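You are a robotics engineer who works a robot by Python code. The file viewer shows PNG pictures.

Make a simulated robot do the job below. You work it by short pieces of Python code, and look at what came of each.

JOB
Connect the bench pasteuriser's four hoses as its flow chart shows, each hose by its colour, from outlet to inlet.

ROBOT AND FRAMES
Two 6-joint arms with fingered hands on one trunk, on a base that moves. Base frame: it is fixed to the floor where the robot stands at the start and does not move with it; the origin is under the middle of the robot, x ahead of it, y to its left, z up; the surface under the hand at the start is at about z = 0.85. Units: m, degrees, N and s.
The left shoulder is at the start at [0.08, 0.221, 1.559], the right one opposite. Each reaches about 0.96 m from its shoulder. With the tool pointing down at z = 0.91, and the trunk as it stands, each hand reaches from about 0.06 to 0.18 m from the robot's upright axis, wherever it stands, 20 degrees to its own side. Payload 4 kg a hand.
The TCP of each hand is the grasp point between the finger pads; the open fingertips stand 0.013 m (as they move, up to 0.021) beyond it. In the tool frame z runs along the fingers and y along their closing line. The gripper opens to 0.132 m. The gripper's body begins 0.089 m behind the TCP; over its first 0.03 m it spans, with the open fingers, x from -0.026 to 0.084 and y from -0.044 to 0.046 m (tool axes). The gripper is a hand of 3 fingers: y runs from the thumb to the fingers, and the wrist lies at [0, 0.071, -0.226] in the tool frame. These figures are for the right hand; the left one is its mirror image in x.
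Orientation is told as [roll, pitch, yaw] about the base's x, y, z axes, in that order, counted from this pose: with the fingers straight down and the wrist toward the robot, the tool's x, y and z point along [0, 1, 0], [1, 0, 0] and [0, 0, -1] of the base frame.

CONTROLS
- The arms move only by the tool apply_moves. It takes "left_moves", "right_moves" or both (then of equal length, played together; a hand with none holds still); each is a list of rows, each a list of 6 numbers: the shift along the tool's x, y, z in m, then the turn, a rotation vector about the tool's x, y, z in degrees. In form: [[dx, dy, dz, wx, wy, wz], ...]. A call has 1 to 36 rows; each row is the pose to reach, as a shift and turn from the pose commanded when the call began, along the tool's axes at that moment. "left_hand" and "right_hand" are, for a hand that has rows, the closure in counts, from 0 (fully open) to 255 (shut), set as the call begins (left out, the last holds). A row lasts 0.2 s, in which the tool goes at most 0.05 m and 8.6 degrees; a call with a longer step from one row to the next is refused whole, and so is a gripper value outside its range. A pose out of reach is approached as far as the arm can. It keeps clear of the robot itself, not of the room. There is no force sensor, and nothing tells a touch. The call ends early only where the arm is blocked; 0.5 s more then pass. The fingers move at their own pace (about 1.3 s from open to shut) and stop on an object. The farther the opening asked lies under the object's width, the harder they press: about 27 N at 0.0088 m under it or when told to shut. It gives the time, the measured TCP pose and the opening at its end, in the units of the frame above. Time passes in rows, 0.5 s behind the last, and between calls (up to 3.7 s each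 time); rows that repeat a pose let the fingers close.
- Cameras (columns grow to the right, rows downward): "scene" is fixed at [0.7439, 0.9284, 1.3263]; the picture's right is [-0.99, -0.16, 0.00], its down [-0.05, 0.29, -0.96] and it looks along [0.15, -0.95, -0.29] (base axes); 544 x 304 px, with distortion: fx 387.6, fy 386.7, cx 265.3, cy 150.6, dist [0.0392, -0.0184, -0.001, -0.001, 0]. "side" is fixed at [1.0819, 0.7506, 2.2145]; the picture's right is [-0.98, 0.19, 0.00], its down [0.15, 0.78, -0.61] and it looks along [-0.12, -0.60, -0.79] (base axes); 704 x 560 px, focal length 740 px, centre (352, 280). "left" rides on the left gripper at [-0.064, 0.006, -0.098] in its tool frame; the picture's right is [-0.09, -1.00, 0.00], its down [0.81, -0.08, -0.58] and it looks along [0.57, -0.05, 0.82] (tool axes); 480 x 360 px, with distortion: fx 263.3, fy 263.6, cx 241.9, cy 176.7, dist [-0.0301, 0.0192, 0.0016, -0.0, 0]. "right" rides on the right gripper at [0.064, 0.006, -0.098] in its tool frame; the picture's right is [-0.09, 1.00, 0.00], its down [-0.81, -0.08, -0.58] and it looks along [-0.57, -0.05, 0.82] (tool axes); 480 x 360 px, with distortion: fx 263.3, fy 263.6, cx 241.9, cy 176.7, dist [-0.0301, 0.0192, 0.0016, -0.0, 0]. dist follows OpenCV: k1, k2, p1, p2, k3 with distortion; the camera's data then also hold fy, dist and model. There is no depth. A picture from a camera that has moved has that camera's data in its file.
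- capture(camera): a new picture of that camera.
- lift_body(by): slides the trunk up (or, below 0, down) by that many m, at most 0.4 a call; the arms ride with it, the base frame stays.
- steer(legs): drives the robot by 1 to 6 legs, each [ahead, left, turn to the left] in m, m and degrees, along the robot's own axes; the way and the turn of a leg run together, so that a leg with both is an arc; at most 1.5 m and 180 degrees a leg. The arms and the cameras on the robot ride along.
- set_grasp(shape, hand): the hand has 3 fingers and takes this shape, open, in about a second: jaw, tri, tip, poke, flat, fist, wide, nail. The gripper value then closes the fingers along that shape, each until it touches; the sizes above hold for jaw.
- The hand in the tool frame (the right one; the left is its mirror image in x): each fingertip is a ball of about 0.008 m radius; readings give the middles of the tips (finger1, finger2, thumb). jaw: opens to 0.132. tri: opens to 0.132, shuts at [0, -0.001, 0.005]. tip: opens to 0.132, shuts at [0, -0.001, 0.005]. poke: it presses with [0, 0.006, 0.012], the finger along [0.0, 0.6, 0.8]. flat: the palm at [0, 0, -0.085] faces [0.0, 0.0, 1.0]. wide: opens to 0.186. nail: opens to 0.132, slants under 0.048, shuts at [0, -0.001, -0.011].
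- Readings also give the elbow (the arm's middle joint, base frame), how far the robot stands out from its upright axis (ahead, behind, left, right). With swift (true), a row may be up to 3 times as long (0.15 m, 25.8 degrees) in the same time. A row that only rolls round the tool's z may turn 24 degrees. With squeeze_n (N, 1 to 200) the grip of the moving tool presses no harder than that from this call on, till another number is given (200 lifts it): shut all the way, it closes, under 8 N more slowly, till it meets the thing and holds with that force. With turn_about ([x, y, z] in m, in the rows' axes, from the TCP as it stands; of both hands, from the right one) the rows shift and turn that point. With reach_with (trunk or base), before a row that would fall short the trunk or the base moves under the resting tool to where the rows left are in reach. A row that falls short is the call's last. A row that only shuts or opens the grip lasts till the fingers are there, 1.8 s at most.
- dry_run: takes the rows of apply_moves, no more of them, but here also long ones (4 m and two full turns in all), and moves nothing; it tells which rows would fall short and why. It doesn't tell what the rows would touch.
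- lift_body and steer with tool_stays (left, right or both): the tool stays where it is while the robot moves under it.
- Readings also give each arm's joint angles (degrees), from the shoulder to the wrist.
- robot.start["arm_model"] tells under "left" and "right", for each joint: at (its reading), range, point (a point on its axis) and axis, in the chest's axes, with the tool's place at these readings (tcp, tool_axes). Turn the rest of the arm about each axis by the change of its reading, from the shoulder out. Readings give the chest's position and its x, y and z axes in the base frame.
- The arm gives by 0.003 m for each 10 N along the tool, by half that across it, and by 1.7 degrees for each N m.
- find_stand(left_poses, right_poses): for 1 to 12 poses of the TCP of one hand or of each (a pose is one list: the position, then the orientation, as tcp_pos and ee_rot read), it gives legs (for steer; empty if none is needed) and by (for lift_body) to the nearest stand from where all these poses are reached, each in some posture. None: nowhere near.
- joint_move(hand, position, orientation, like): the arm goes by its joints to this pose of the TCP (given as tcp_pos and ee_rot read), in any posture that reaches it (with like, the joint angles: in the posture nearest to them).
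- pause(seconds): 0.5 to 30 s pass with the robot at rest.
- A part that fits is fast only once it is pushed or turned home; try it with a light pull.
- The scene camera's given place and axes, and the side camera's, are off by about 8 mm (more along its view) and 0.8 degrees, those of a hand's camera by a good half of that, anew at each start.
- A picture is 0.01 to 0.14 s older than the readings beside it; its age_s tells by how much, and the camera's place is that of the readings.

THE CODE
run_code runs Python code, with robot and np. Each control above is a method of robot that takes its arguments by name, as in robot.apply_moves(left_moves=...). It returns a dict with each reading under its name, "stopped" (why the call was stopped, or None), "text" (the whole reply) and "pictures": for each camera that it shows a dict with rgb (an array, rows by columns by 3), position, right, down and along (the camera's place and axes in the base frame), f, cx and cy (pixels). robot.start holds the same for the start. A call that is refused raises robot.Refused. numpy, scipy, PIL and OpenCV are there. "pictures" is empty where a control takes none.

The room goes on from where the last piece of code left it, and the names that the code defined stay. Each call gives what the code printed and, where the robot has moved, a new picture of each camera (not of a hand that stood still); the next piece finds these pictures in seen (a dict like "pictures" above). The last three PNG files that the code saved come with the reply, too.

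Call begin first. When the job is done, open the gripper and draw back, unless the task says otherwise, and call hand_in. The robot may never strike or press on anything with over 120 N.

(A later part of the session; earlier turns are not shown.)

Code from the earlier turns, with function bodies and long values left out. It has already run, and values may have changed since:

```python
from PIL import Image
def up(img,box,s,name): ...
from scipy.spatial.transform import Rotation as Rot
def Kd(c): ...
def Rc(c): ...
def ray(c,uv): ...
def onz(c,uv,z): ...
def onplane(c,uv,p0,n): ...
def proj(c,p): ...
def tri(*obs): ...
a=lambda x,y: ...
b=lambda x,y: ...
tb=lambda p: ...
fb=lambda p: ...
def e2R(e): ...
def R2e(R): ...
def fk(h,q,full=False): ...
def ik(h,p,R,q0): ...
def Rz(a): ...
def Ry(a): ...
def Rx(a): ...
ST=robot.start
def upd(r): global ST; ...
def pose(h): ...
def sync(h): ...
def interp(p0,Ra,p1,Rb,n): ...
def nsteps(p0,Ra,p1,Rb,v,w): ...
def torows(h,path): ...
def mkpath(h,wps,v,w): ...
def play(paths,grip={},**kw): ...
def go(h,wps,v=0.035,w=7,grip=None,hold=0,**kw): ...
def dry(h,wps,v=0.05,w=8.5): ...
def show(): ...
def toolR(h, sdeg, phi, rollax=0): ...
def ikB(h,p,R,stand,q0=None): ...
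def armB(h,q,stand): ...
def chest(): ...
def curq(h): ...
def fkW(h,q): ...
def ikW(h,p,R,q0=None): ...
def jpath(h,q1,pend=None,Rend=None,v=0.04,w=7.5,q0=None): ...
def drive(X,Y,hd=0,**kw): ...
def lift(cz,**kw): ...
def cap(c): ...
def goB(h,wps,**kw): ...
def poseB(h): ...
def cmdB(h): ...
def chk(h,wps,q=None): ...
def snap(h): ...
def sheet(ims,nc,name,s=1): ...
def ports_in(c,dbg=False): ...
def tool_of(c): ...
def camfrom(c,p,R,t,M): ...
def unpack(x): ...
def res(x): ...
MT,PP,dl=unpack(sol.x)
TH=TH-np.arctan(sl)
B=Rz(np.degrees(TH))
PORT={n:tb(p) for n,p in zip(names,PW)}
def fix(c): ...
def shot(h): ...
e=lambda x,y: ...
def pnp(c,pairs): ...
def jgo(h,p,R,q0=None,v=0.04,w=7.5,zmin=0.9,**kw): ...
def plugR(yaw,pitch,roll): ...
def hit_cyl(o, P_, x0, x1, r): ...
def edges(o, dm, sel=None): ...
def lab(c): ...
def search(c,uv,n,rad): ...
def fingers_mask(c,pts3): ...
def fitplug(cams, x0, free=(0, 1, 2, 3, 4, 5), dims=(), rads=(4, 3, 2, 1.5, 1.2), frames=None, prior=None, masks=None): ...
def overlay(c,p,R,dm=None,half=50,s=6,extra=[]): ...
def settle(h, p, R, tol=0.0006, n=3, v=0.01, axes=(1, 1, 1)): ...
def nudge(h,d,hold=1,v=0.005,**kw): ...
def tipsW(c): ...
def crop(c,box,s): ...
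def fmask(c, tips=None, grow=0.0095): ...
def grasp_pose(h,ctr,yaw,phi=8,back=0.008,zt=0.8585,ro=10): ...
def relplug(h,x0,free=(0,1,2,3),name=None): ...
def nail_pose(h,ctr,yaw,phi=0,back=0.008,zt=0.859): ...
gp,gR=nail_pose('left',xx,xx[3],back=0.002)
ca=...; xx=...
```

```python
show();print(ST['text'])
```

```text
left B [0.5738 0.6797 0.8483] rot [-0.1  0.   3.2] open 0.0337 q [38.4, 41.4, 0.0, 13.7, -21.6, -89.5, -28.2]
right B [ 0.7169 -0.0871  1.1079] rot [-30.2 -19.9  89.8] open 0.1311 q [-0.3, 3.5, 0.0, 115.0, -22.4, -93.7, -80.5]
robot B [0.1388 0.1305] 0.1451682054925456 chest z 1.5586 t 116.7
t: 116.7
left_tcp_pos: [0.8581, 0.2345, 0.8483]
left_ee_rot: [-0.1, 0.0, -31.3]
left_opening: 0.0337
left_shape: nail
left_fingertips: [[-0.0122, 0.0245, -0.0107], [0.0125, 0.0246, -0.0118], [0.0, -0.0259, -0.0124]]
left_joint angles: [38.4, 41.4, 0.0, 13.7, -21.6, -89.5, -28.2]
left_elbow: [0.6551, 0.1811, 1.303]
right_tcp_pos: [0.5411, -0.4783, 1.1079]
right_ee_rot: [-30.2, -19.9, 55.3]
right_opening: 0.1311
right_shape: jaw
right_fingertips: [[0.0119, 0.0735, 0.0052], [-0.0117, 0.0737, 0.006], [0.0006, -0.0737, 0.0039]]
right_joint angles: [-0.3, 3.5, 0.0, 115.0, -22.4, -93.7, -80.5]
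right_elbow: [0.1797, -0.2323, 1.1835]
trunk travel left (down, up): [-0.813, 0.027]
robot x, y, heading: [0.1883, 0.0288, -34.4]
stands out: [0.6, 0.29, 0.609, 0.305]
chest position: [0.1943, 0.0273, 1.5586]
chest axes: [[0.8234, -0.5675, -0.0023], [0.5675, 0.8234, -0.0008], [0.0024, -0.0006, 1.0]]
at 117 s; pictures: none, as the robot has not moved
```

```python
nudge('left',[0,0,0.02],v=0.01)
lift(1.52,tool_stays='left');show()
gp,gR=nail_pose('left',xx,xx[3],back=0.002)
goB('left',[(gp+[0,0,0.008],gR)],v=0.01,hold=2)
for dz in(-0.003,-0.003,-0.002,-0.002,-0.002):
    nudge('left',[0,0,dz],v=0.004,hold=1);xx,ca=relplug('left',xx);print(poseB('left')[0],cmdB('left')[0])
Image.fromarray(ca['ov']).save('a.png')
```

```text
left B [0.5737 0.6805 0.8687] rot [-0.1 -0.1  3.2] open 0.0335 q [38.4, 28.1, 0.0, 49.1, -23.0, -109.9, -36.6]
right B [ 0.717  -0.0885  1.0713] rot [-30.2 -19.9  89.8] open 0.1311 q [-0.3, 3.4, 0.0, 114.9, -22.4, -93.5, -80.4]
robot B [0.1388 0.1305] 0.1451682054925456 chest z 1.5214 t 119.3
plug [ 0.5745  0.6822  0.8594 93.111   0.      0.    ] 0.26 tips [[-15.0, -23.9, 3.9], [9.7, -24.0, 5.0], [-2.9, 26.5, 5.5]] open 0.0335
[0.5741 0.6794 0.852 ] [0.5755 0.6806 0.853 ]
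plug [ 0.5752  0.6835  0.8594 93.2498  0.      0.    ] 0.29 tips [[-14.9, -24.3, 1.7], [9.8, -24.4, 2.8], [-2.8, 26.1, 3.3]] open 0.0335
[0.5745 0.6805 0.8496] [0.5755 0.6806 0.85  ]
plug [ 0.5751  0.683   0.8588 93.0651  0.      0.    ] 0.28 tips [[-15.2, -24.2, 0.7], [9.5, -24.2, 1.7], [-3.1, 26.3, 2.4]] open 0.034
[0.5753 0.6798 0.8481] [0.5755 0.6806 0.848 ]
plug [ 0.5747  0.6822  0.8589 93.1636  0.      0.    ] 0.29 tips [[-15.0, -24.2, -0.2], [9.7, -24.2, 0.9], [-2.9, 26.3, 1.6]] open 0.0344
[0.5748 0.6794 0.8477] [0.5755 0.6806 0.846 ]
plug [ 0.5755  0.6823  0.8589 93.1694  0.      0.    ] 0.27 tips [[-15.1, -23.8, -0.5], [9.6, -23.8, 0.6], [-3.4, 26.8, 1.4]] open 0.0344
[0.5754 0.6796 0.8479] [0.5755 0.6806 0.844 ]
at 126 s; pictures: scene, right, side, a.png
```

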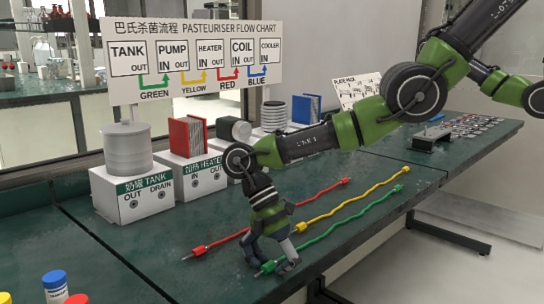

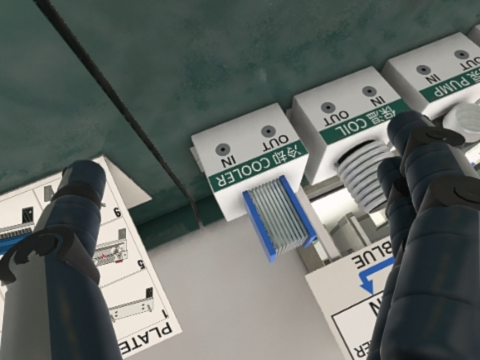

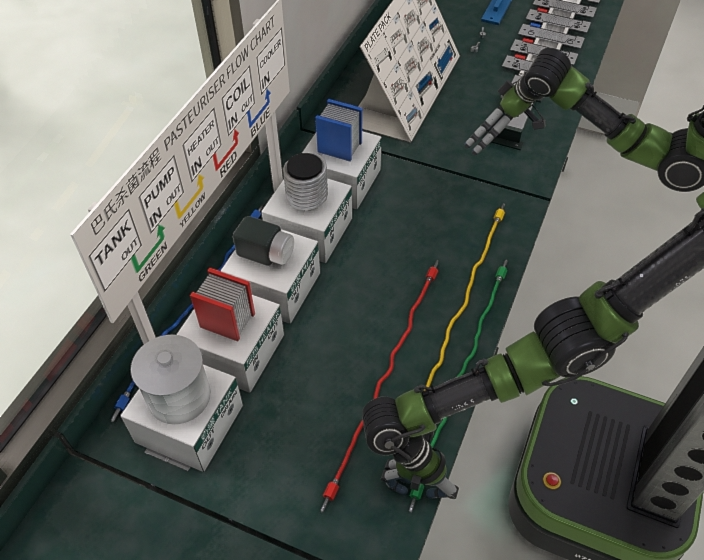

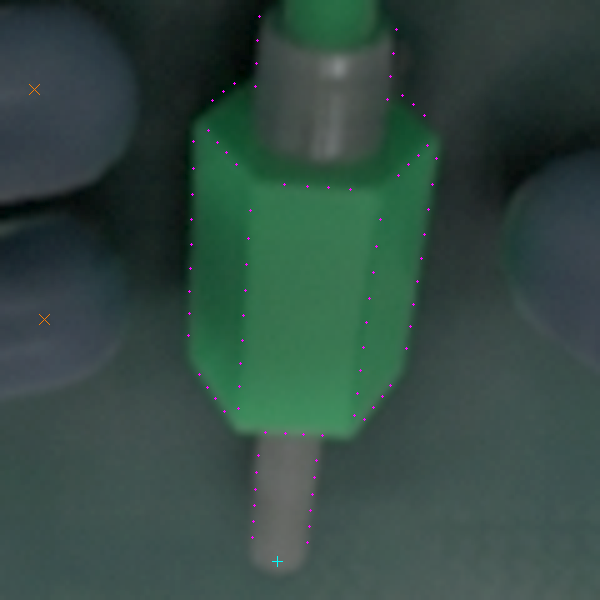

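```python
nudge('left',[0.001,0.0005,0.002],hold=0)
nudge('left',[0,0,0],left_hand=255,squeeze_n=5,hold=8)
xx2,ca=relplug('left',xx,free=(0,1,2,3,4,5));print(ST['left_fingertips'])
nudge('left',[0,0,0.016],v=0.006,hold=1)
xx3,cb=relplug('left',xx2+[0,0,0.012,0,0,0],free=(0,1,2,3,4,5));print(ST['left_fingertips'])
sheet([ca['ov'],cb['ov']],2,'a.png')
```

```text
plug [ 0.5755  0.6842  0.8569 92.9435 -2.0385  0.8545] 0.2 tips [[-14.7, -16.6, 0.8], [9.6, -16.9, 0.2], [-2.9, 16.4, 2.7]] open 0.0189
[[-0.0119, 0.0162, -0.0104], [0.0124, 0.0167, -0.0107], [0.0001, -0.0167, -0.0128]]
plug [ 0.5756  0.6834  0.8708 93.0625 -2.4709 -1.5424] 0.2 tips [[-14.7, -16.7, 1.4], [9.6, -17.2, 0.6], [-3.6, 17.7, 2.9]] open 0.0181
[[-0.0119, 0.0162, -0.0104], [0.0124, 0.0167, -0.0107], [-0.0008, -0.0182, -0.0124]]
at 132 s; pictures: scene, left, side, a.png
```

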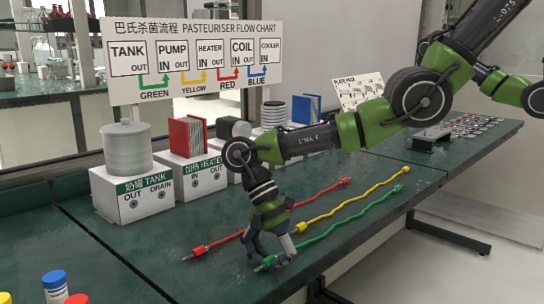

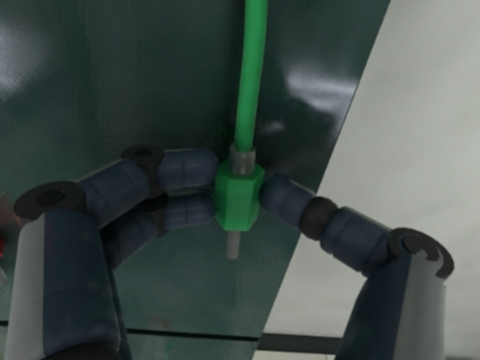

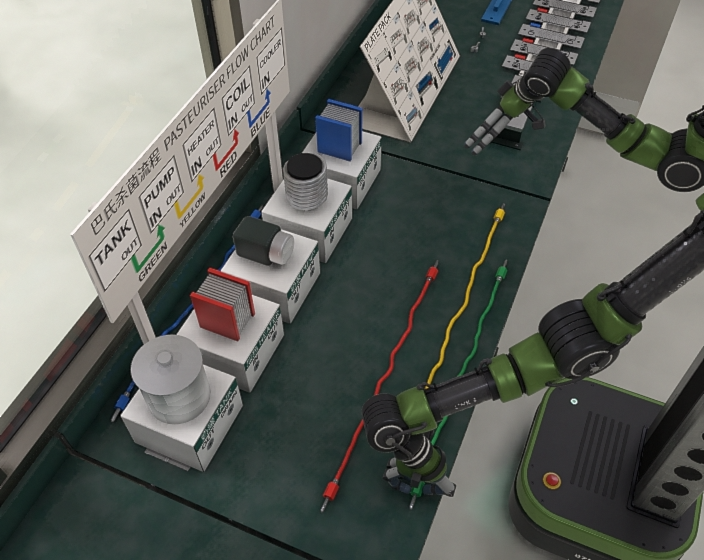

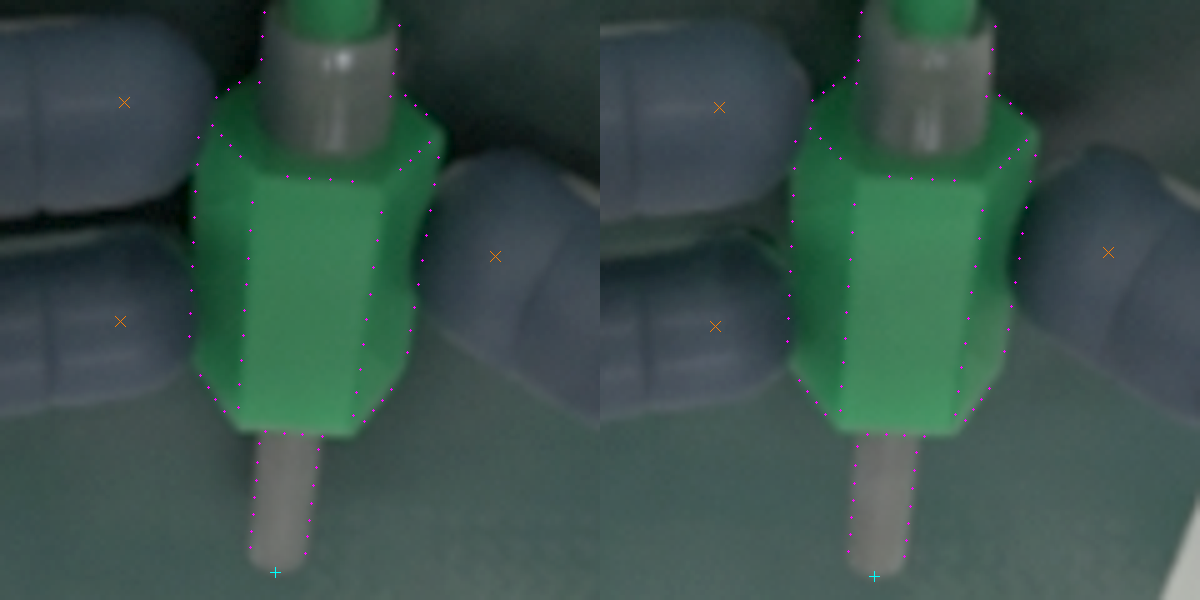

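```python
ov=[]
for f_ in(10,16,16):
    nudge('left',[0,0,0],left_hand=255,squeeze_n=f_,hold=8);upd(robot.pause(seconds=3))
    xx3,cb=relplug('left',xx3,free=(0,1,2,3,4,5));ov.append(cb['ov'])
sheet(ov,3,'a.png',0.85)
```

```text
plug [ 0.5759  0.6833  0.8711 92.6319 -1.6748 -1.9616] 0.22 tips [[-14.1, -16.6, 1.1], [9.8, -17.0, 0.7], [-3.5, 16.5, 2.1]] open 0.0173
plug [ 0.5758  0.6834  0.8713 93.0263 -3.2329 -5.2273] 0.2 tips [[-14.3, -16.6, 1.3], [9.6, -17.2, 0.2], [-3.1, 15.4, 3.6]] open 0.0166
plug [ 0.5756  0.6837  0.8698 92.6184 -1.4581 -9.7763] 0.22 tips [[-15.2, -15.8, 2.8], [9.4, -17.2, 2.0], [-3.5, 15.2, 5.0]] open 0.0158
at 148 s; pictures: scene, side, a.png
```

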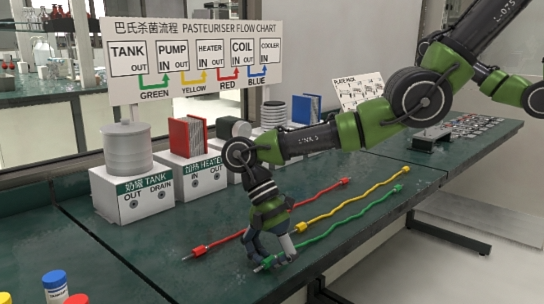

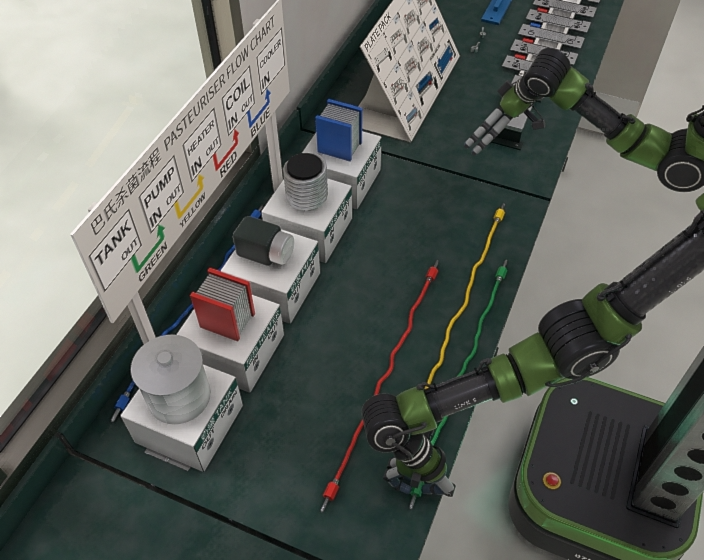

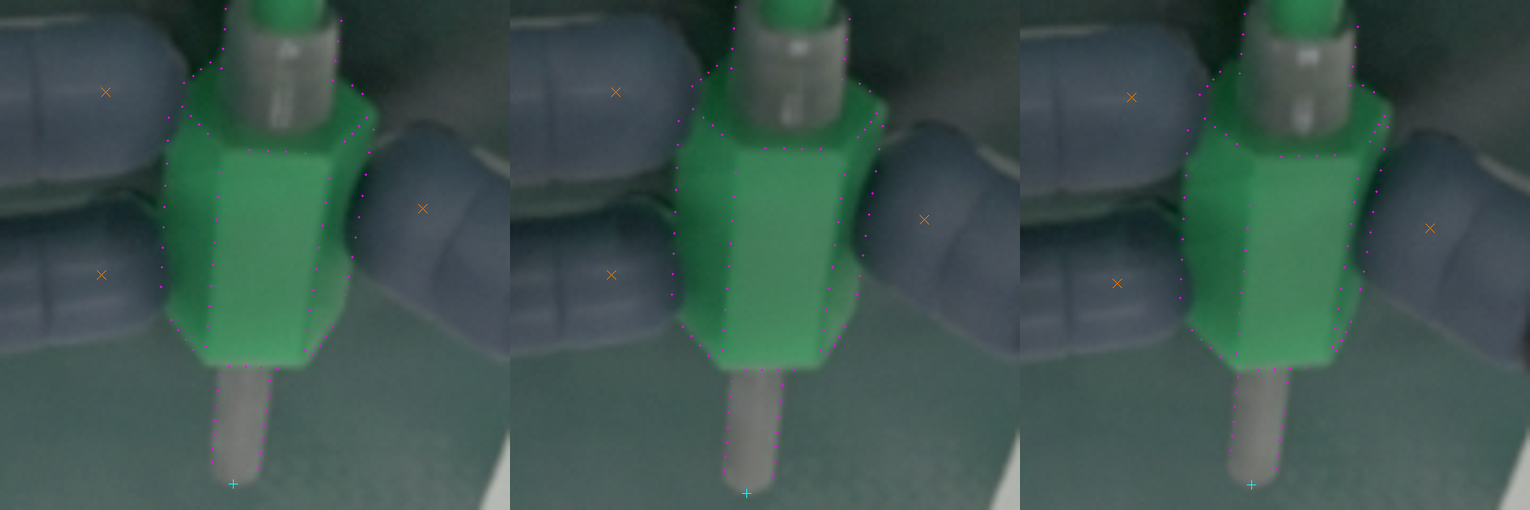

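```python
nudge('left',[0,0,-0.006],hold=1);xx3=xx3+[0,0,-0.006,0,0,-2]
ov=[]
for k in range(3):
    xx3,cb=relplug('left',xx3,free=(0,1,2,3,4,5));ov.append(cb['ov']);upd(robot.pause(seconds=3));xx3[5]-=2
sheet(ov,3,'a.png',0.85)
```

```text
plug [  0.5752   0.6832   0.8642  92.9413  -1.286  -10.0136] 0.23 tips [[-15.0, -15.8, 2.4], [8.7, -15.6, 2.2], [-3.2, 15.2, 4.6]] open 0.0154
plug [  0.5751   0.683    0.8646  93.0055  -1.605  -11.3353] 0.21 tips [[-14.8, -15.8, 2.2], [8.9, -15.6, 1.8], [-3.0, 15.1, 4.3]] open 0.0158
plug [  0.5751   0.6832   0.8642  93.1798  -2.9795 -11.1783] 0.23 tips [[-15.6, -15.4, 2.4], [8.7, -15.7, 1.9], [-3.0, 15.1, 4.7]] open 0.0156
at 159 s; pictures: scene, left, side, a.png
```

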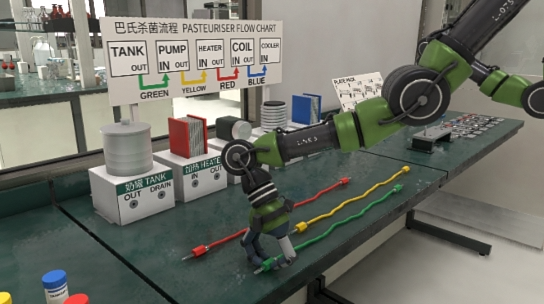

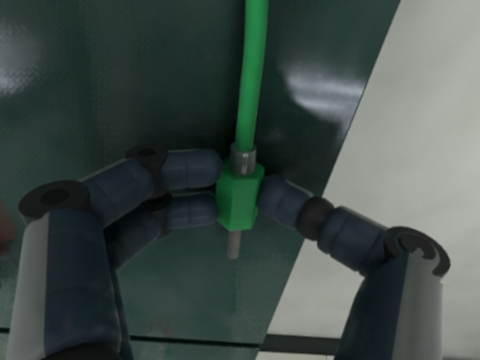

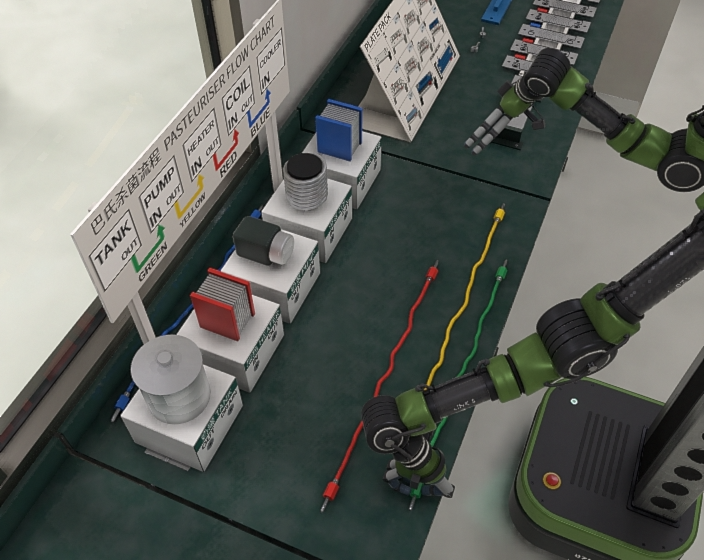

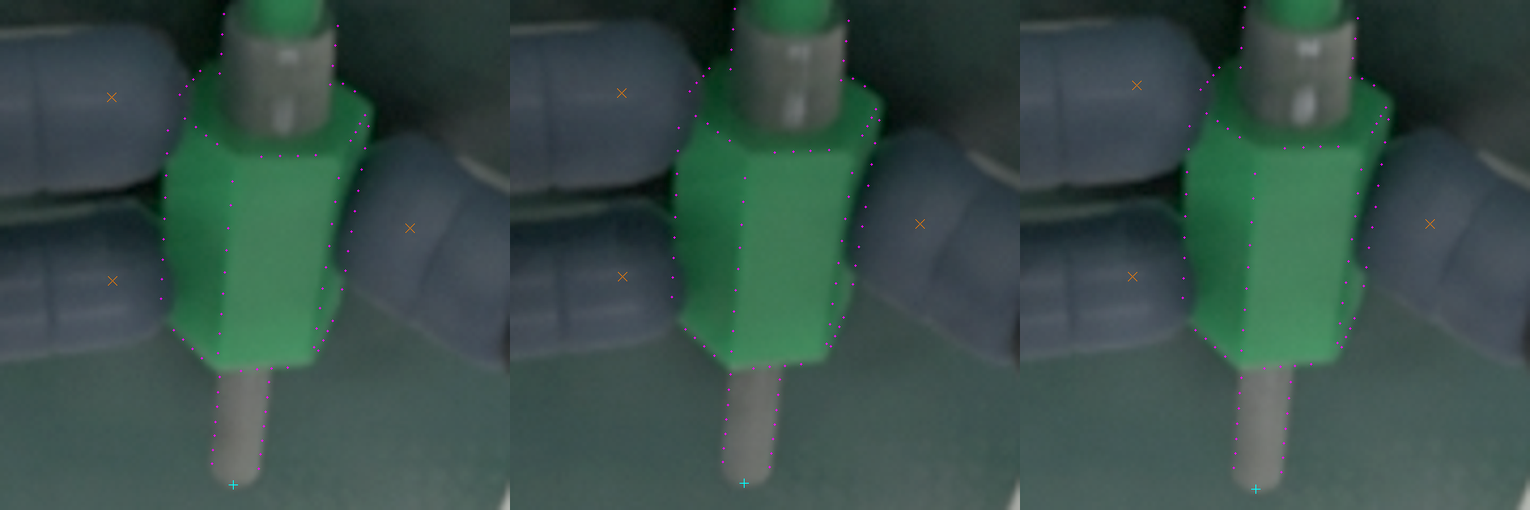

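```python
nudge('left',[0,0,-0.005],hold=0,v=0.003)
nudge('left',[0,0,0],left_hand=195,hold=3)
xx,ca=relplug('left',np.r_[0.5752,0.683,0.859,93,0,0],free=(0,1,2,3,5))
def nail_pose(h,ctr,yaw,phi=0,back=0.002,zt=0.8592,ro=3):
    R=toolR(h,yaw,phi,ro if h=='right' else -ro);s=np.array([np.cos(np.radians(yaw)),np.sin(np.radians(yaw)),0])
    mid=np.array([ctr[0],ctr[1],0])-s*back;mid[2]=zt+0.012*np.sin(np.radians(phi))
    return mid+R[:,2]*0.0115,R
gp,gR=nail_pose('left',xx,xx[3])
goB('left',[(gp+[0,0,0.002],gR)],v=0.004,hold=1);goB('left',[(gp-[0,0,0.002],gR)],v=0.004,hold=1)
xx,ca=relplug('left',xx)
nudge('left',[0,0,0],left_hand=255,squeeze_n=9,hold=8)
xx2,ca=relplug('left',xx,free=(0,1,2,3,4,5))
nudge('left',[0,0,0.016],v=0.006,hold=1);upd(robot.pause(seconds=3))
xx3,cb=relplug('left',xx2+[0,0,0.013,0,0,0],free=(0,1,2,3,4,5))
sheet([ca['ov'],cb['ov']],2,'a.png')
```

```text
plug [ 0.5762  0.6818  0.8597 92.4687  0.      0.3275] 0.3 tips [[-14.1, -22.7, 2.5], [10.8, -22.5, 1.0], [-2.0, 23.6, 4.4]] open 0.0311
plug [ 0.5762  0.6822  0.8588 92.3504  0.      0.3275] 0.29 tips [[-15.5, -21.5, 1.7], [9.4, -21.5, 0.4], [-3.4, 25.0, 0.9]] open 0.0318
plug [ 0.5739  0.6839  0.8573 93.6534 -1.9309  0.7117] 0.17 tips [[-17.3, -16.2, 1.4], [7.3, -16.2, 1.2], [-3.4, 17.1, 3.3]] open 0.0193
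plug [ 0.5738  0.6832  0.8695 93.488  -2.1572 -0.6788] 0.22 tips [[-16.5, -15.7, 3.4], [7.2, -16.4, 2.1], [-3.7, 16.6, 2.9]] open 0.018
at 172 s; pictures: scene, left, side, a.png
```

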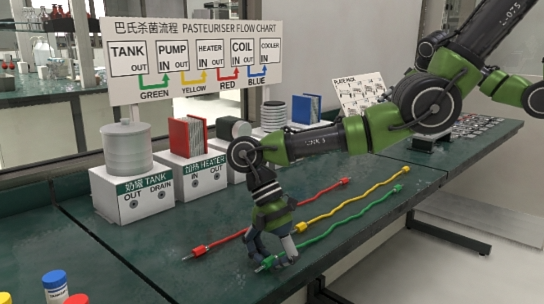

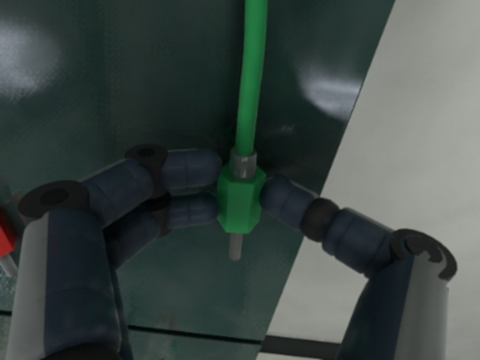

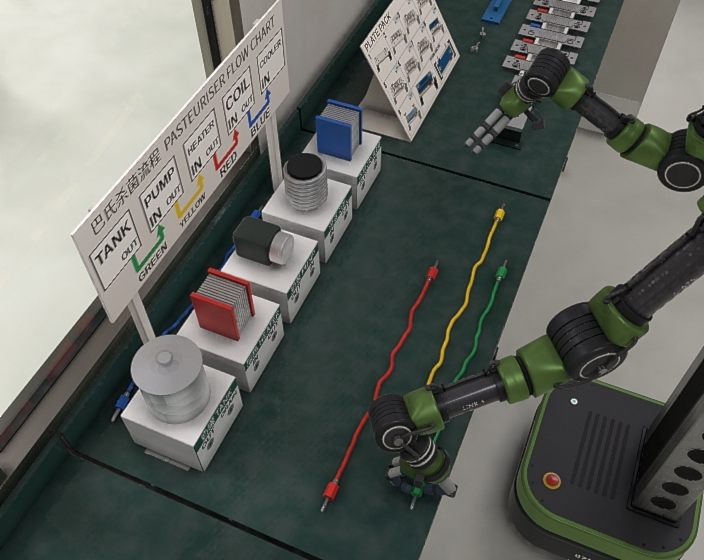

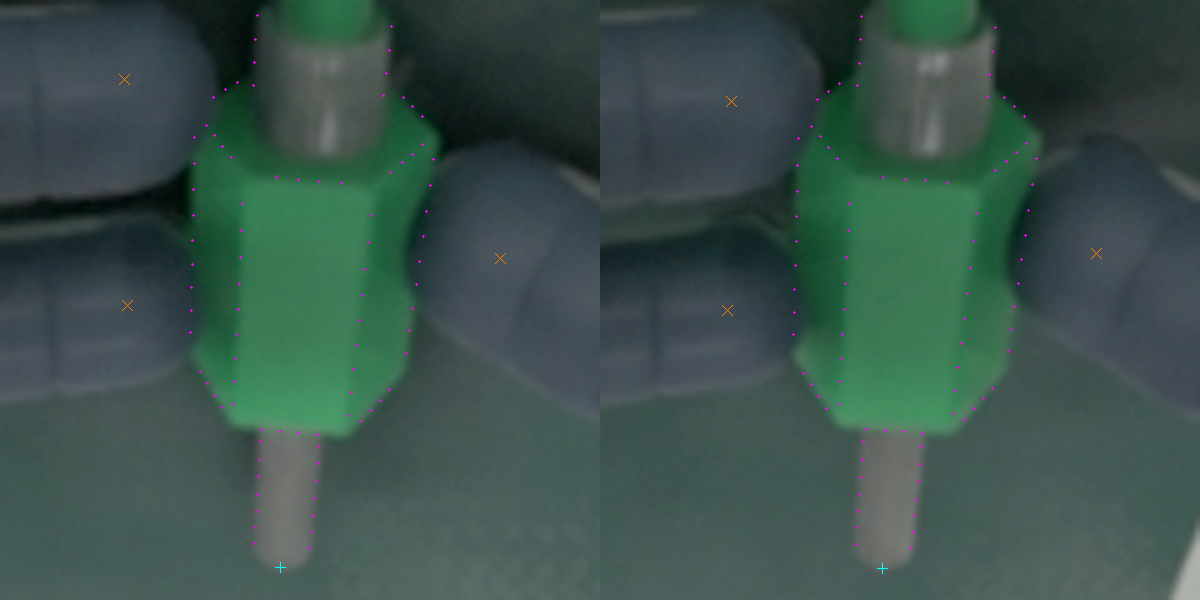

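```python
def held(h,x,c):
    # plug pose in the tool frame
    p,R=fb(x[:3]),B@plugR(*x[3:]);return c['R'].T@(p-c['p']),c['R'].T@R
HP={'left':held('left',xx3,cb)};print(HP)
def look(h,target,az,tilt,dist):
    R=toolR(h,az,tilt);t,M=MT[h];v=R@M@np.array([0,-0.12,1.]);v/=np.linalg.norm(v)
    return np.array(target)-v*dist-R@t,R
for st in[(0.25,0.5,0,1.52),(0.25,0.5,0,1.48),(0.28,0.5,0,1.48)]:
    for p,R in[([0.70,0.72,0.91],toolR('left',40,0)),([0.88,0.768,0.89],toolR('left',0,0)),([0.95,0.768,0.89],toolR('left',0,0)),([0.95,0.768,0.905],toolR('left',0,25))]:
        q,e=ikB('left',p,R,st);print(st,p,q.round(0),round(e,1))
    for az,ti in[(65,40),(70,30),(55,40)]:
        p,R=look('right',PORT['T_out']-[0.03,0,0],az,ti,0.24);q,e=ikB('right',p,R,st,[-30,20,0,70,-45,-60,-100]);print('  R',p,q.round(0),round(e,1),armB('right',q,st)[[3,5]].round(2).tolist())
```

```text
{'left': (array([ 0.0045, -0.0014, -0.0096]), array([[ 0.9992, -0.0124, -0.0381],
       [-0.0108, -0.999 ,  0.0424],
       [-0.0386, -0.0419, -0.9984]]))}
(0.25, 0.5, 0, 1.52) [0.7, 0.72, 0.91] [  -7.    3.    0.   90.  -30. -115.  -53.] 23.4
(0.25, 0.5, 0, 1.52) [0.88, 0.768, 0.89] [ -2.  30.   0.  49. -40. -83. -81.] 0.0
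(0.25, 0.5, 0, 1.52) [0.95, 0.768, 0.89] [ -2.  50.   0.  12. -43. -68. -69.] 14.4
(0.25, 0.5, 0, 1.52) [0.95, 0.768, 0.905] [ -3.  25.   0.  57. -46. -67. -65.] 0.0
  R [0.891  0.669  0.9565] [-34.  23.   0.  62. -29. -37. -91.] 0.0 [[0.48, 0.38, 1.19], [0.77, 0.57, 1.13]]
  R [0.9037 0.676  0.9747] [ -34.   31.    0.   58.  -24.  -45. -104.] 0.0 [[0.52, 0.4, 1.22], [0.8, 0.59, 1.17]]
  R [0.8745 0.679  0.9565] [-39.  22.   0.  64. -41. -47. -73.] 0.0 [[0.47, 0.39, 1.19], [0.73, 0.6, 1.13]]
(0.25, 0.5, 0, 1.48) [0.7, 0.72, 0.91] [  -6.   -0.    0.   99.  -31. -115.  -57.] 42.6
(0.25, 0.5, 0, 1.48) [0.88, 0.768, 0.89] [ -2.  28.   0.  59. -40. -90. -87.] 0.0
(0.25, 0.5, 0, 1.48) [0.95, 0.768, 0.89] [ -2.  51.   0.  17. -42. -75. -74.] 0.0
(0.25, 0.5, 0, 1.48) [0.95, 0.768, 0.905] [ -3.  23.   0.  66. -44. -72. -71.] 0.0
  R [0.891  0.669  0.9565] [-34.  22.   0.  70. -25. -44. -96.] 0.0 [[0.48, 0.38, 1.15], [0.77, 0.57, 1.13]]
  R [0.9037 0.676  0.9747] [ -34.   30.    0.   65.  -22.  -52. -108.] 0.0 [[0.51, 0.4, 1.18], [0.8, 0.59, 1.17]]
  R [0.8745 0.679  0.9565] [-39.  21.   0.  72. -37. -52. -79.] 0.0 [[0.46, 0.39, 1.15], [0.73, 0.6, 1.13]]
(0.28, 0.5, 0, 1.48) [0.7, 0.72, 0.91] [  -6.   -5.    0.  105.  -31. -115.  -57.] 44.1
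(0.28, 0.5, 0, 1.48) [0.88, 0.768, 0.89] [ -3.  22.   0.  68. -40. -92. -89.] 0.0
(0.28, 0.5, 0, 1.48) [0.95, 0.768, 0.89] [ -2.  37.   0.  43. -40. -85. -82.] 0.0
(0.28, 0.5, 0, 1.48) [0.95, 0.768, 0.905] [ -3.  18.   0.  74. -43. -74. -73.] 0.0
  R [0.891  0.669  0.9565] [-35.  18.   0.  77. -26. -46. -95.] 0.0 [[0.49, 0.37, 1.14], [0.77, 0.57, 1.13]]
  R [0.9037 0.676  0.9747] [ -36.   25.    0.   73.  -23.  -55. -107.] 0.0 [[0.52, 0.39, 1.16], [0.8, 0.59, 1.17]]
  R [0.8745 0.679  0.9565] [-41.  17.   0.  78. -38. -55. -78.] 0.0 [[0.47, 0.38, 1.13], [0.73, 0.6, 1.13]]
at 172 s; pictures: none, as the robot has not moved
```

```python
def look(h,target,az,tilt,dist,vv=-0.3):
    R=toolR(h,az,tilt);t,M=MT[h];v=R@M@np.array([0,vv,1.]);v/=np.linalg.norm(v)
    return np.array(target)-v*dist-R@t,R
def standB():
    x,y,hd=ST['robot x, y, heading'];p=tb([x,y,0]);return (p[0],p[1],hd-np.degrees(TH),ST['chest position'][2])
def feas(h,wps,st=None,q=None,verbose=True,start=None):
    st=st or standB();q=curq(h) if q is None else q;p0,Ra=start or cmdB(h);worst=0;ok=True
    for p,R in wps:
        p=np.array(p,float)
        for pp,RR in interp(p0,Ra,p,R,nsteps(p0,Ra,p,R,0.04,10)):
            qn,e=ikB(h,pp,RR,st,q);worst=max(worst,e)
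            if e>0.5 or qn[3]<18 or abs(qn[5])>114.5 or abs(qn[6])>170 or np.abs(qn-q).max()>35: ok=False
            q=qn
        if verbose: print(h,np.round(st,2),p,q.round(0),round(worst,1),ok)
        p0,Ra=p,R
    return ok,q
w1=[([0.60,0.68,0.885],toolR('left',75,0,-3)),([0.66,0.64,0.89],toolR('left',45,0,-3))]
ok,q=feas('left',w1)
for st in[(0.139,0.3,0,1.52),(0.139,0.5,0,1.52),(0.139,0.4,0,1.52)]: print(ikB('left',*w1[-1],st,q))
w2=[([0.78,0.76,0.89],toolR('left',10,0,-3))]
ok,q=feas('left',w2,(0.139,0.5,0,1.52),q,start=(np.array(w1[-1][0]),w1[-1][1]))
print(ikB('left',*w2[-1],(0.28,0.5,0,1.52),q),ikB('left',*w2[-1],(0.27,0.5,0,1.50),q))
```

```text
left [0.14 0.13 0.15 1.52] [0.6   0.68  0.885] [  35.   28.    0.   53.  -29. -104.  -52.] 0.0 True
left [0.14 0.13 0.15 1.52] [0.66 0.64 0.89] [ 27.  28.   0.  53. -35. -93. -70.] 0.0 True
(array([   9.1505,   17.4189,    0.    ,   69.4383,  -30.9088, -108.1192,  -58.393 ]), np.float64(1.9038830613114513e-13))
(array([ -13.9978,   18.5412,    0.    ,   66.8369,  -20.1857, -115.    ,  -35.5233]), np.float64(10.697732526963287))
(array([  -2.664 ,   16.4126,    0.    ,   70.8758,  -26.3626, -114.1706,  -47.5134]), np.float64(4.521127498719324e-13))
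left [0.14 0.5  0.   1.52] [0.78 0.76 0.89] [ -2.  35.   0.  41. -36. -86. -72.] 0.0 False
(array([ -2.4938,   7.6457,   0.    ,  82.6366, -36.367 , -97.8714, -80.2502]), np.float64(4.1980412697490477e-13)) (array([  -2.4366,    8.9996,    0.    ,   84.2555,  -36.6542, -100.2268,  -82.0877]), np.float64(6.154450223560595e-12))
at 172 s; pictures: none, as the robot has not moved
```

```python
def inhand(h,name=None,free=(0,1,2,3,4,5),others=(),quiet=False):
    c=shot(h);c['tips']=ST[h+'_fingertips'];t,M=HP[h]
    p=tb(c['p']+c['R']@t);R=B.T@c['R']@M;yaw,pit,ro=Rot.from_matrix(R).as_euler('ZYX',degrees=True)
    xx,dm,e_=fitplug([c],np.r_[p,yaw,pit,ro],free=free,masks=[fmask(c)])
    HP[h]=held(h,xx,c);p,R=fb(xx[:3]),B@plugR(*xx[3:5],0);T=tipsW(c)
    if not quiet: print('plug',xx,round(e_,2),'tips',((T-p)@R*1000).round(1).tolist(),'open',ST[h+'_opening'])
    c['ov']=overlay(c,p,B@plugR(*xx[3:]),half=60,s=5,extra=T)
    return xx,c
goB('left',w1+[([0.70,0.66,0.89],toolR('left',35,0,-3))],v=0.015,w=4)
xx,c=inhand('left')
drive(0.139,0.42,0,tool_stays='left');show()
xx,c=inhand('left');Image.fromarray(c['ov']).save('a.png')
```

```text
plug [ 0.7029  0.6633  0.8987 36.6574 -2.7353 -1.6454] 0.24 tips [[-16.3, -15.5, 3.2], [7.3, -16.5, 1.7], [-3.1, 16.6, 2.5]] open 0.0179
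left B [0.7004 0.6566 0.8885] rot [  0.1  -3.1 -54.9] open 0.0177 q [-3.4, 21.2, 0.0, 64.3, -29.7, -107.8, -55.0]
right B [0.7171 0.1969 1.0696] rot [-30.2 -19.9  90.1] open 0.1311 q [-0.3, 3.4, 0.0, 115.0, -22.4, -93.6, -80.4]
robot B [0.1431 0.4164] 0.04516820549254419 chest z 1.5211 t 182.8
plug [ 0.7023  0.6603  0.8985 36.7159 -3.2362 -0.8768] 0.24 tips [[-16.7, -16.7, 5.0], [6.7, -16.2, 2.3], [-3.8, 16.9, 3.2]] open 0.0177
at 183 s; pictures: scene, right, left, side, a.png
```

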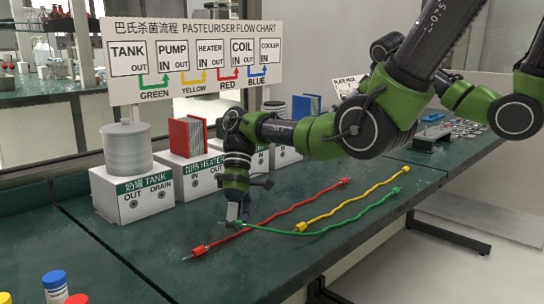

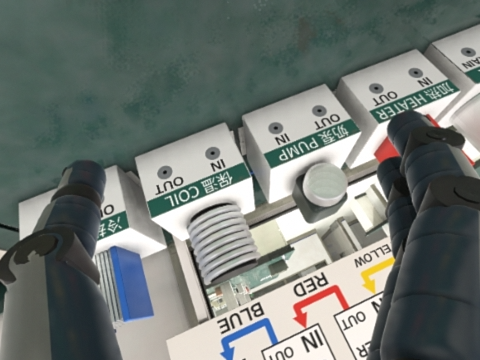

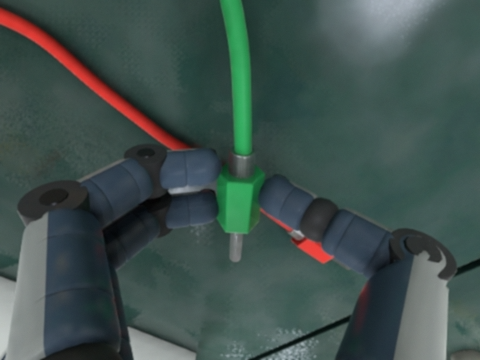

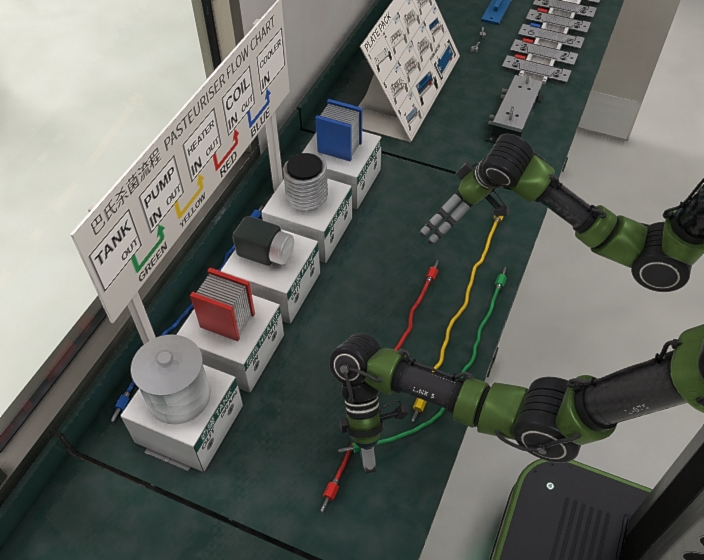

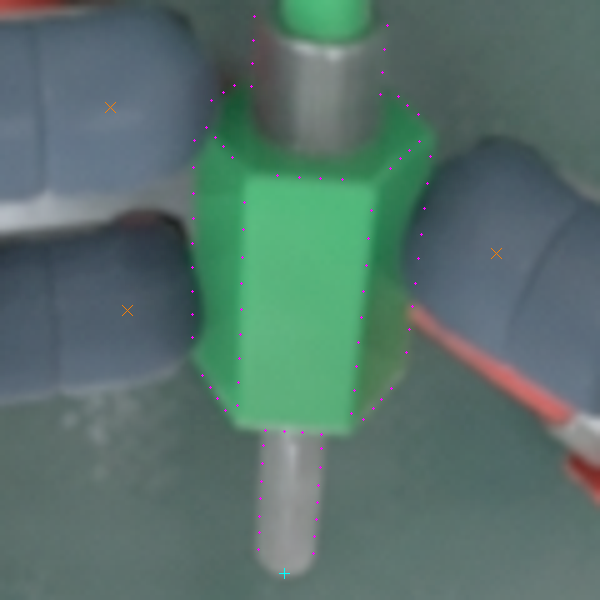

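```python
w2=[([0.74,0.70,0.93],toolR('left',20,0,-3)),([0.79,0.75,0.93],toolR('left',8,0,-3))]
ok,q=feas('left',w2)
if ok:
    goB('left',w2,v=0.015,w=4)
    drive(0.28,0.49,0,tool_stays='left');show()
    xx,c=inhand('left')
```

```text
left [0.14 0.42 0.05 1.52] [0.74 0.7  0.93] [   1.   25.    0.   64.  -35. -101.  -74.] 0.0 True
left [0.14 0.42 0.05 1.52] [0.79 0.75 0.93] [  5.  34.   0.  50. -37. -87. -84.] 0.0 True
left B [0.7886 0.7513 0.9319] rot [  0.   -2.8 -81.6] open 0.0176 q [-2.6, 8.4, 0.0, 89.0, -37.4, -102.3, -85.9]
right B [0.8564 0.2744 1.0686] rot [-30.2 -19.9  90.2] open 0.1311 q [-0.3, 3.4, 0.0, 114.9, -22.4, -93.6, -80.4]
robot B [0.2838 0.493 ] 0.34516820549254135 chest z 1.5213 t 190.4
plug [ 0.7931  0.7535  0.941  10.4752 -4.7868 -1.6244] 0.28 tips [[-17.3, -16.6, 6.2], [6.0, -16.3, 2.9], [-4.1, 17.0, 4.2]] open 0.0176
at 191 s; pictures: scene, right, left, side
```

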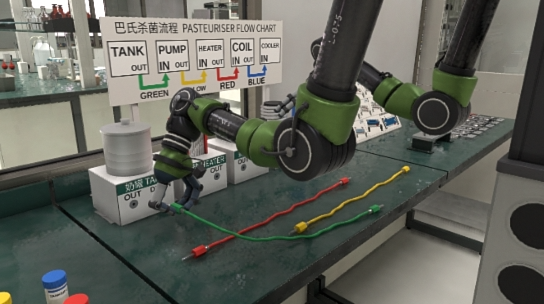

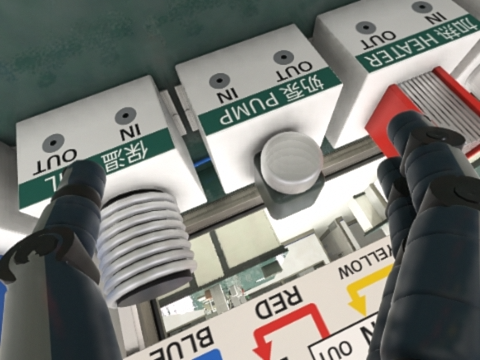

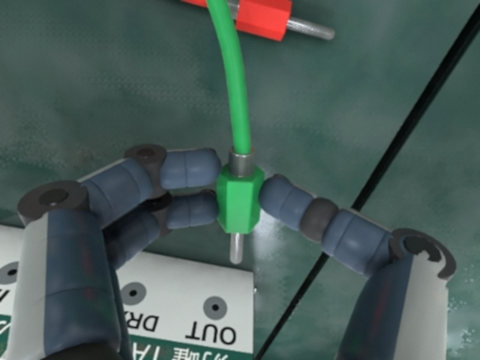

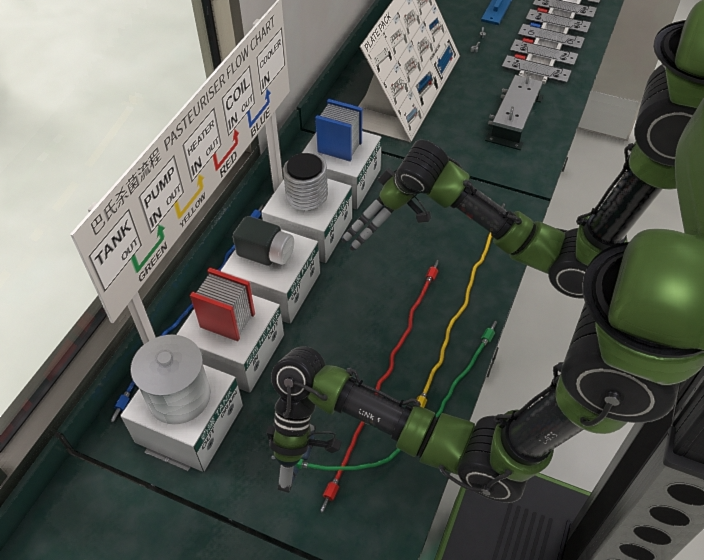

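```python
def tool_for(h,ctr,yaw=0,pit=0):
    t,M=HP[h];pm,Rm=poseB(h);Rp=Rm@M
    a_=Rp[:,0];b_=plugR(yaw,pit,0)[:,0];ax=np.cross(a_,b_);dR=Rot.from_rotvec(ax/max(np.linalg.norm(ax),1e-9)*np.arctan2(np.linalg.norm(ax),a_@b_)).as_matrix()
    R=dR@Rm;return np.array(ctr)-R@t,R
p,R=tool_for('left',PORT['T_out']-[0.044+0.015,0,0],0,-1.5);print(p,R2e(R))
ok,q=feas('left',[(p,R)])
pr,Rr=look('right',PORT['T_out']-[0.035,0,0],68,35,0.27);print(pr)
wr=[([0.84,0.45,1.03],toolR('right',40,35)),(pr,Rr)]
ok2,q=feas('right',wr)
if ok and ok2:
    goB('left',[(p,R)],v=0.012,w=3)
    goB('right',wr,grip=120)
    cr=shot('right');xx,c=inhand('left')
    sheet([overlay(k,fb(xx[:3]),B@plugR(*xx[3:]),half=hh,s=s_,extra=[fb(PORT['T_out'])]) for k,hh,s_ in((c,100,4),(cr,80,5))],2,'a.png')
```

```text
[0.9049 0.7666 0.8918] [ -3.3946  -2.4367 -91.8702]
left [0.28 0.49 0.35 1.52] [0.9049 0.7666 0.8918] [ -1.  31.   0.  49. -38. -84. -86.] 0.0 True
[0.8948 0.6682 1.0188]
right [0.28 0.49 0.35 1.52] [0.84 0.45 1.03] [-24.  -2.   0. 110. -33. -68. -91.] 0.0 True
right [0.28 0.49 0.35 1.52] [0.8948 0.6682 1.0188] [ -36.   21.    0.   78.  -23.  -53. -103.] 0.0 True
plug [  0.9114   0.771    0.8946 -12.6639 -15.5199  30.3072] 0.0 tips [[-14.2, -8.4, 13.4], [8.4, -3.7, 5.7], [-3.8, 2.5, 11.2]] open 0.0
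at 199 s; pictures: scene, right, left, side, a.png
```

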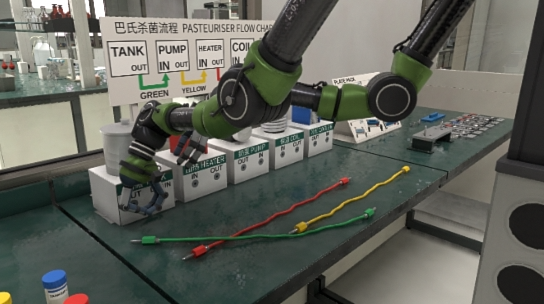

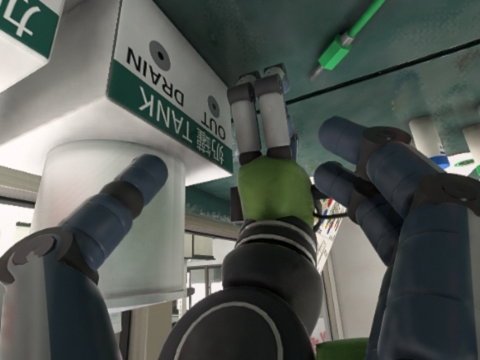

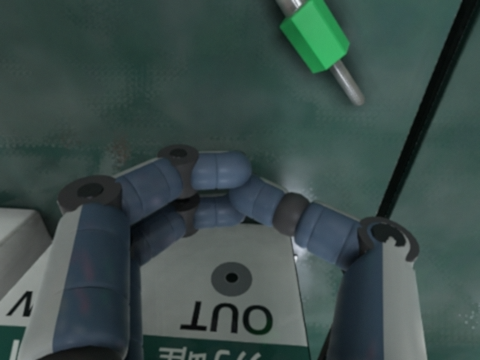

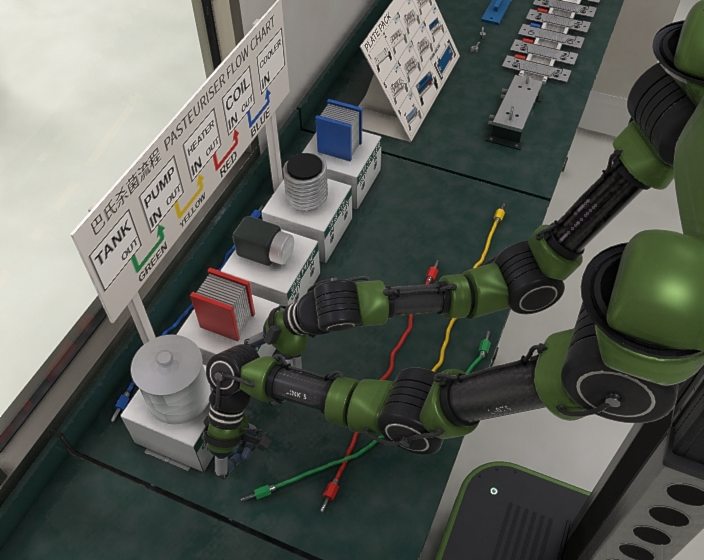

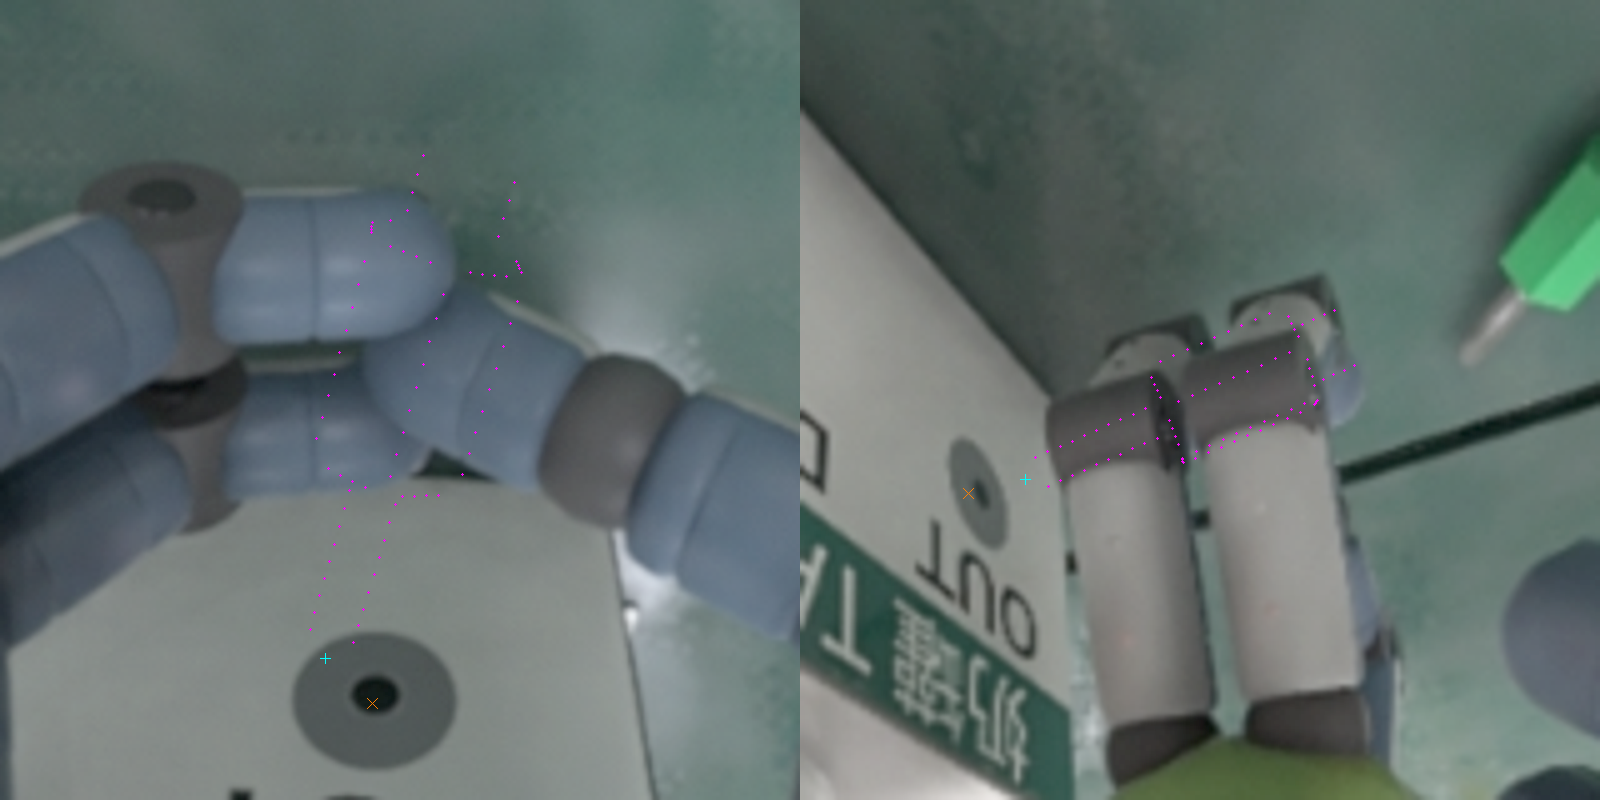

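```python
p0=tb(onz(c,(315,35),0.859));p1=tb(onz(c,(361,102),0.859));print(p0,p1)
yaw=np.degrees(np.arctan2(*(p1-p0)[[1,0]]))
for ro in(0,20,40):
    xx,dm,e_=fitplug([c,cr],np.r_[p0,yaw,0,ro]);print(xx,e_)
xx,dm,e_=fitplug([c,cr],np.r_[p0,yaw,0,0])
sheet([overlay(k,fb(xx[:3]),B@plugR(*xx[3:]),half=hh,s=s_) for k,hh,s_ in((c,60,6),(cr,40,9))]+[crop(cr,(215,50,305,140),8)],3,'a.png',0.7)
```

```text
[0.8439 0.801  0.859 ] [0.8735 0.8309 0.859 ]
[ 0.8432  0.8     0.8613 44.6367  0.6339  1.2172] 0.3407578756876006
[ 0.8432  0.8     0.8613 44.6747  0.6664  1.2506] 0.3398287479731159
[ 0.8433  0.8     0.8613 44.6518  0.5697 61.1316] 0.3426313341805899
at 199 s; pictures: a.png
```

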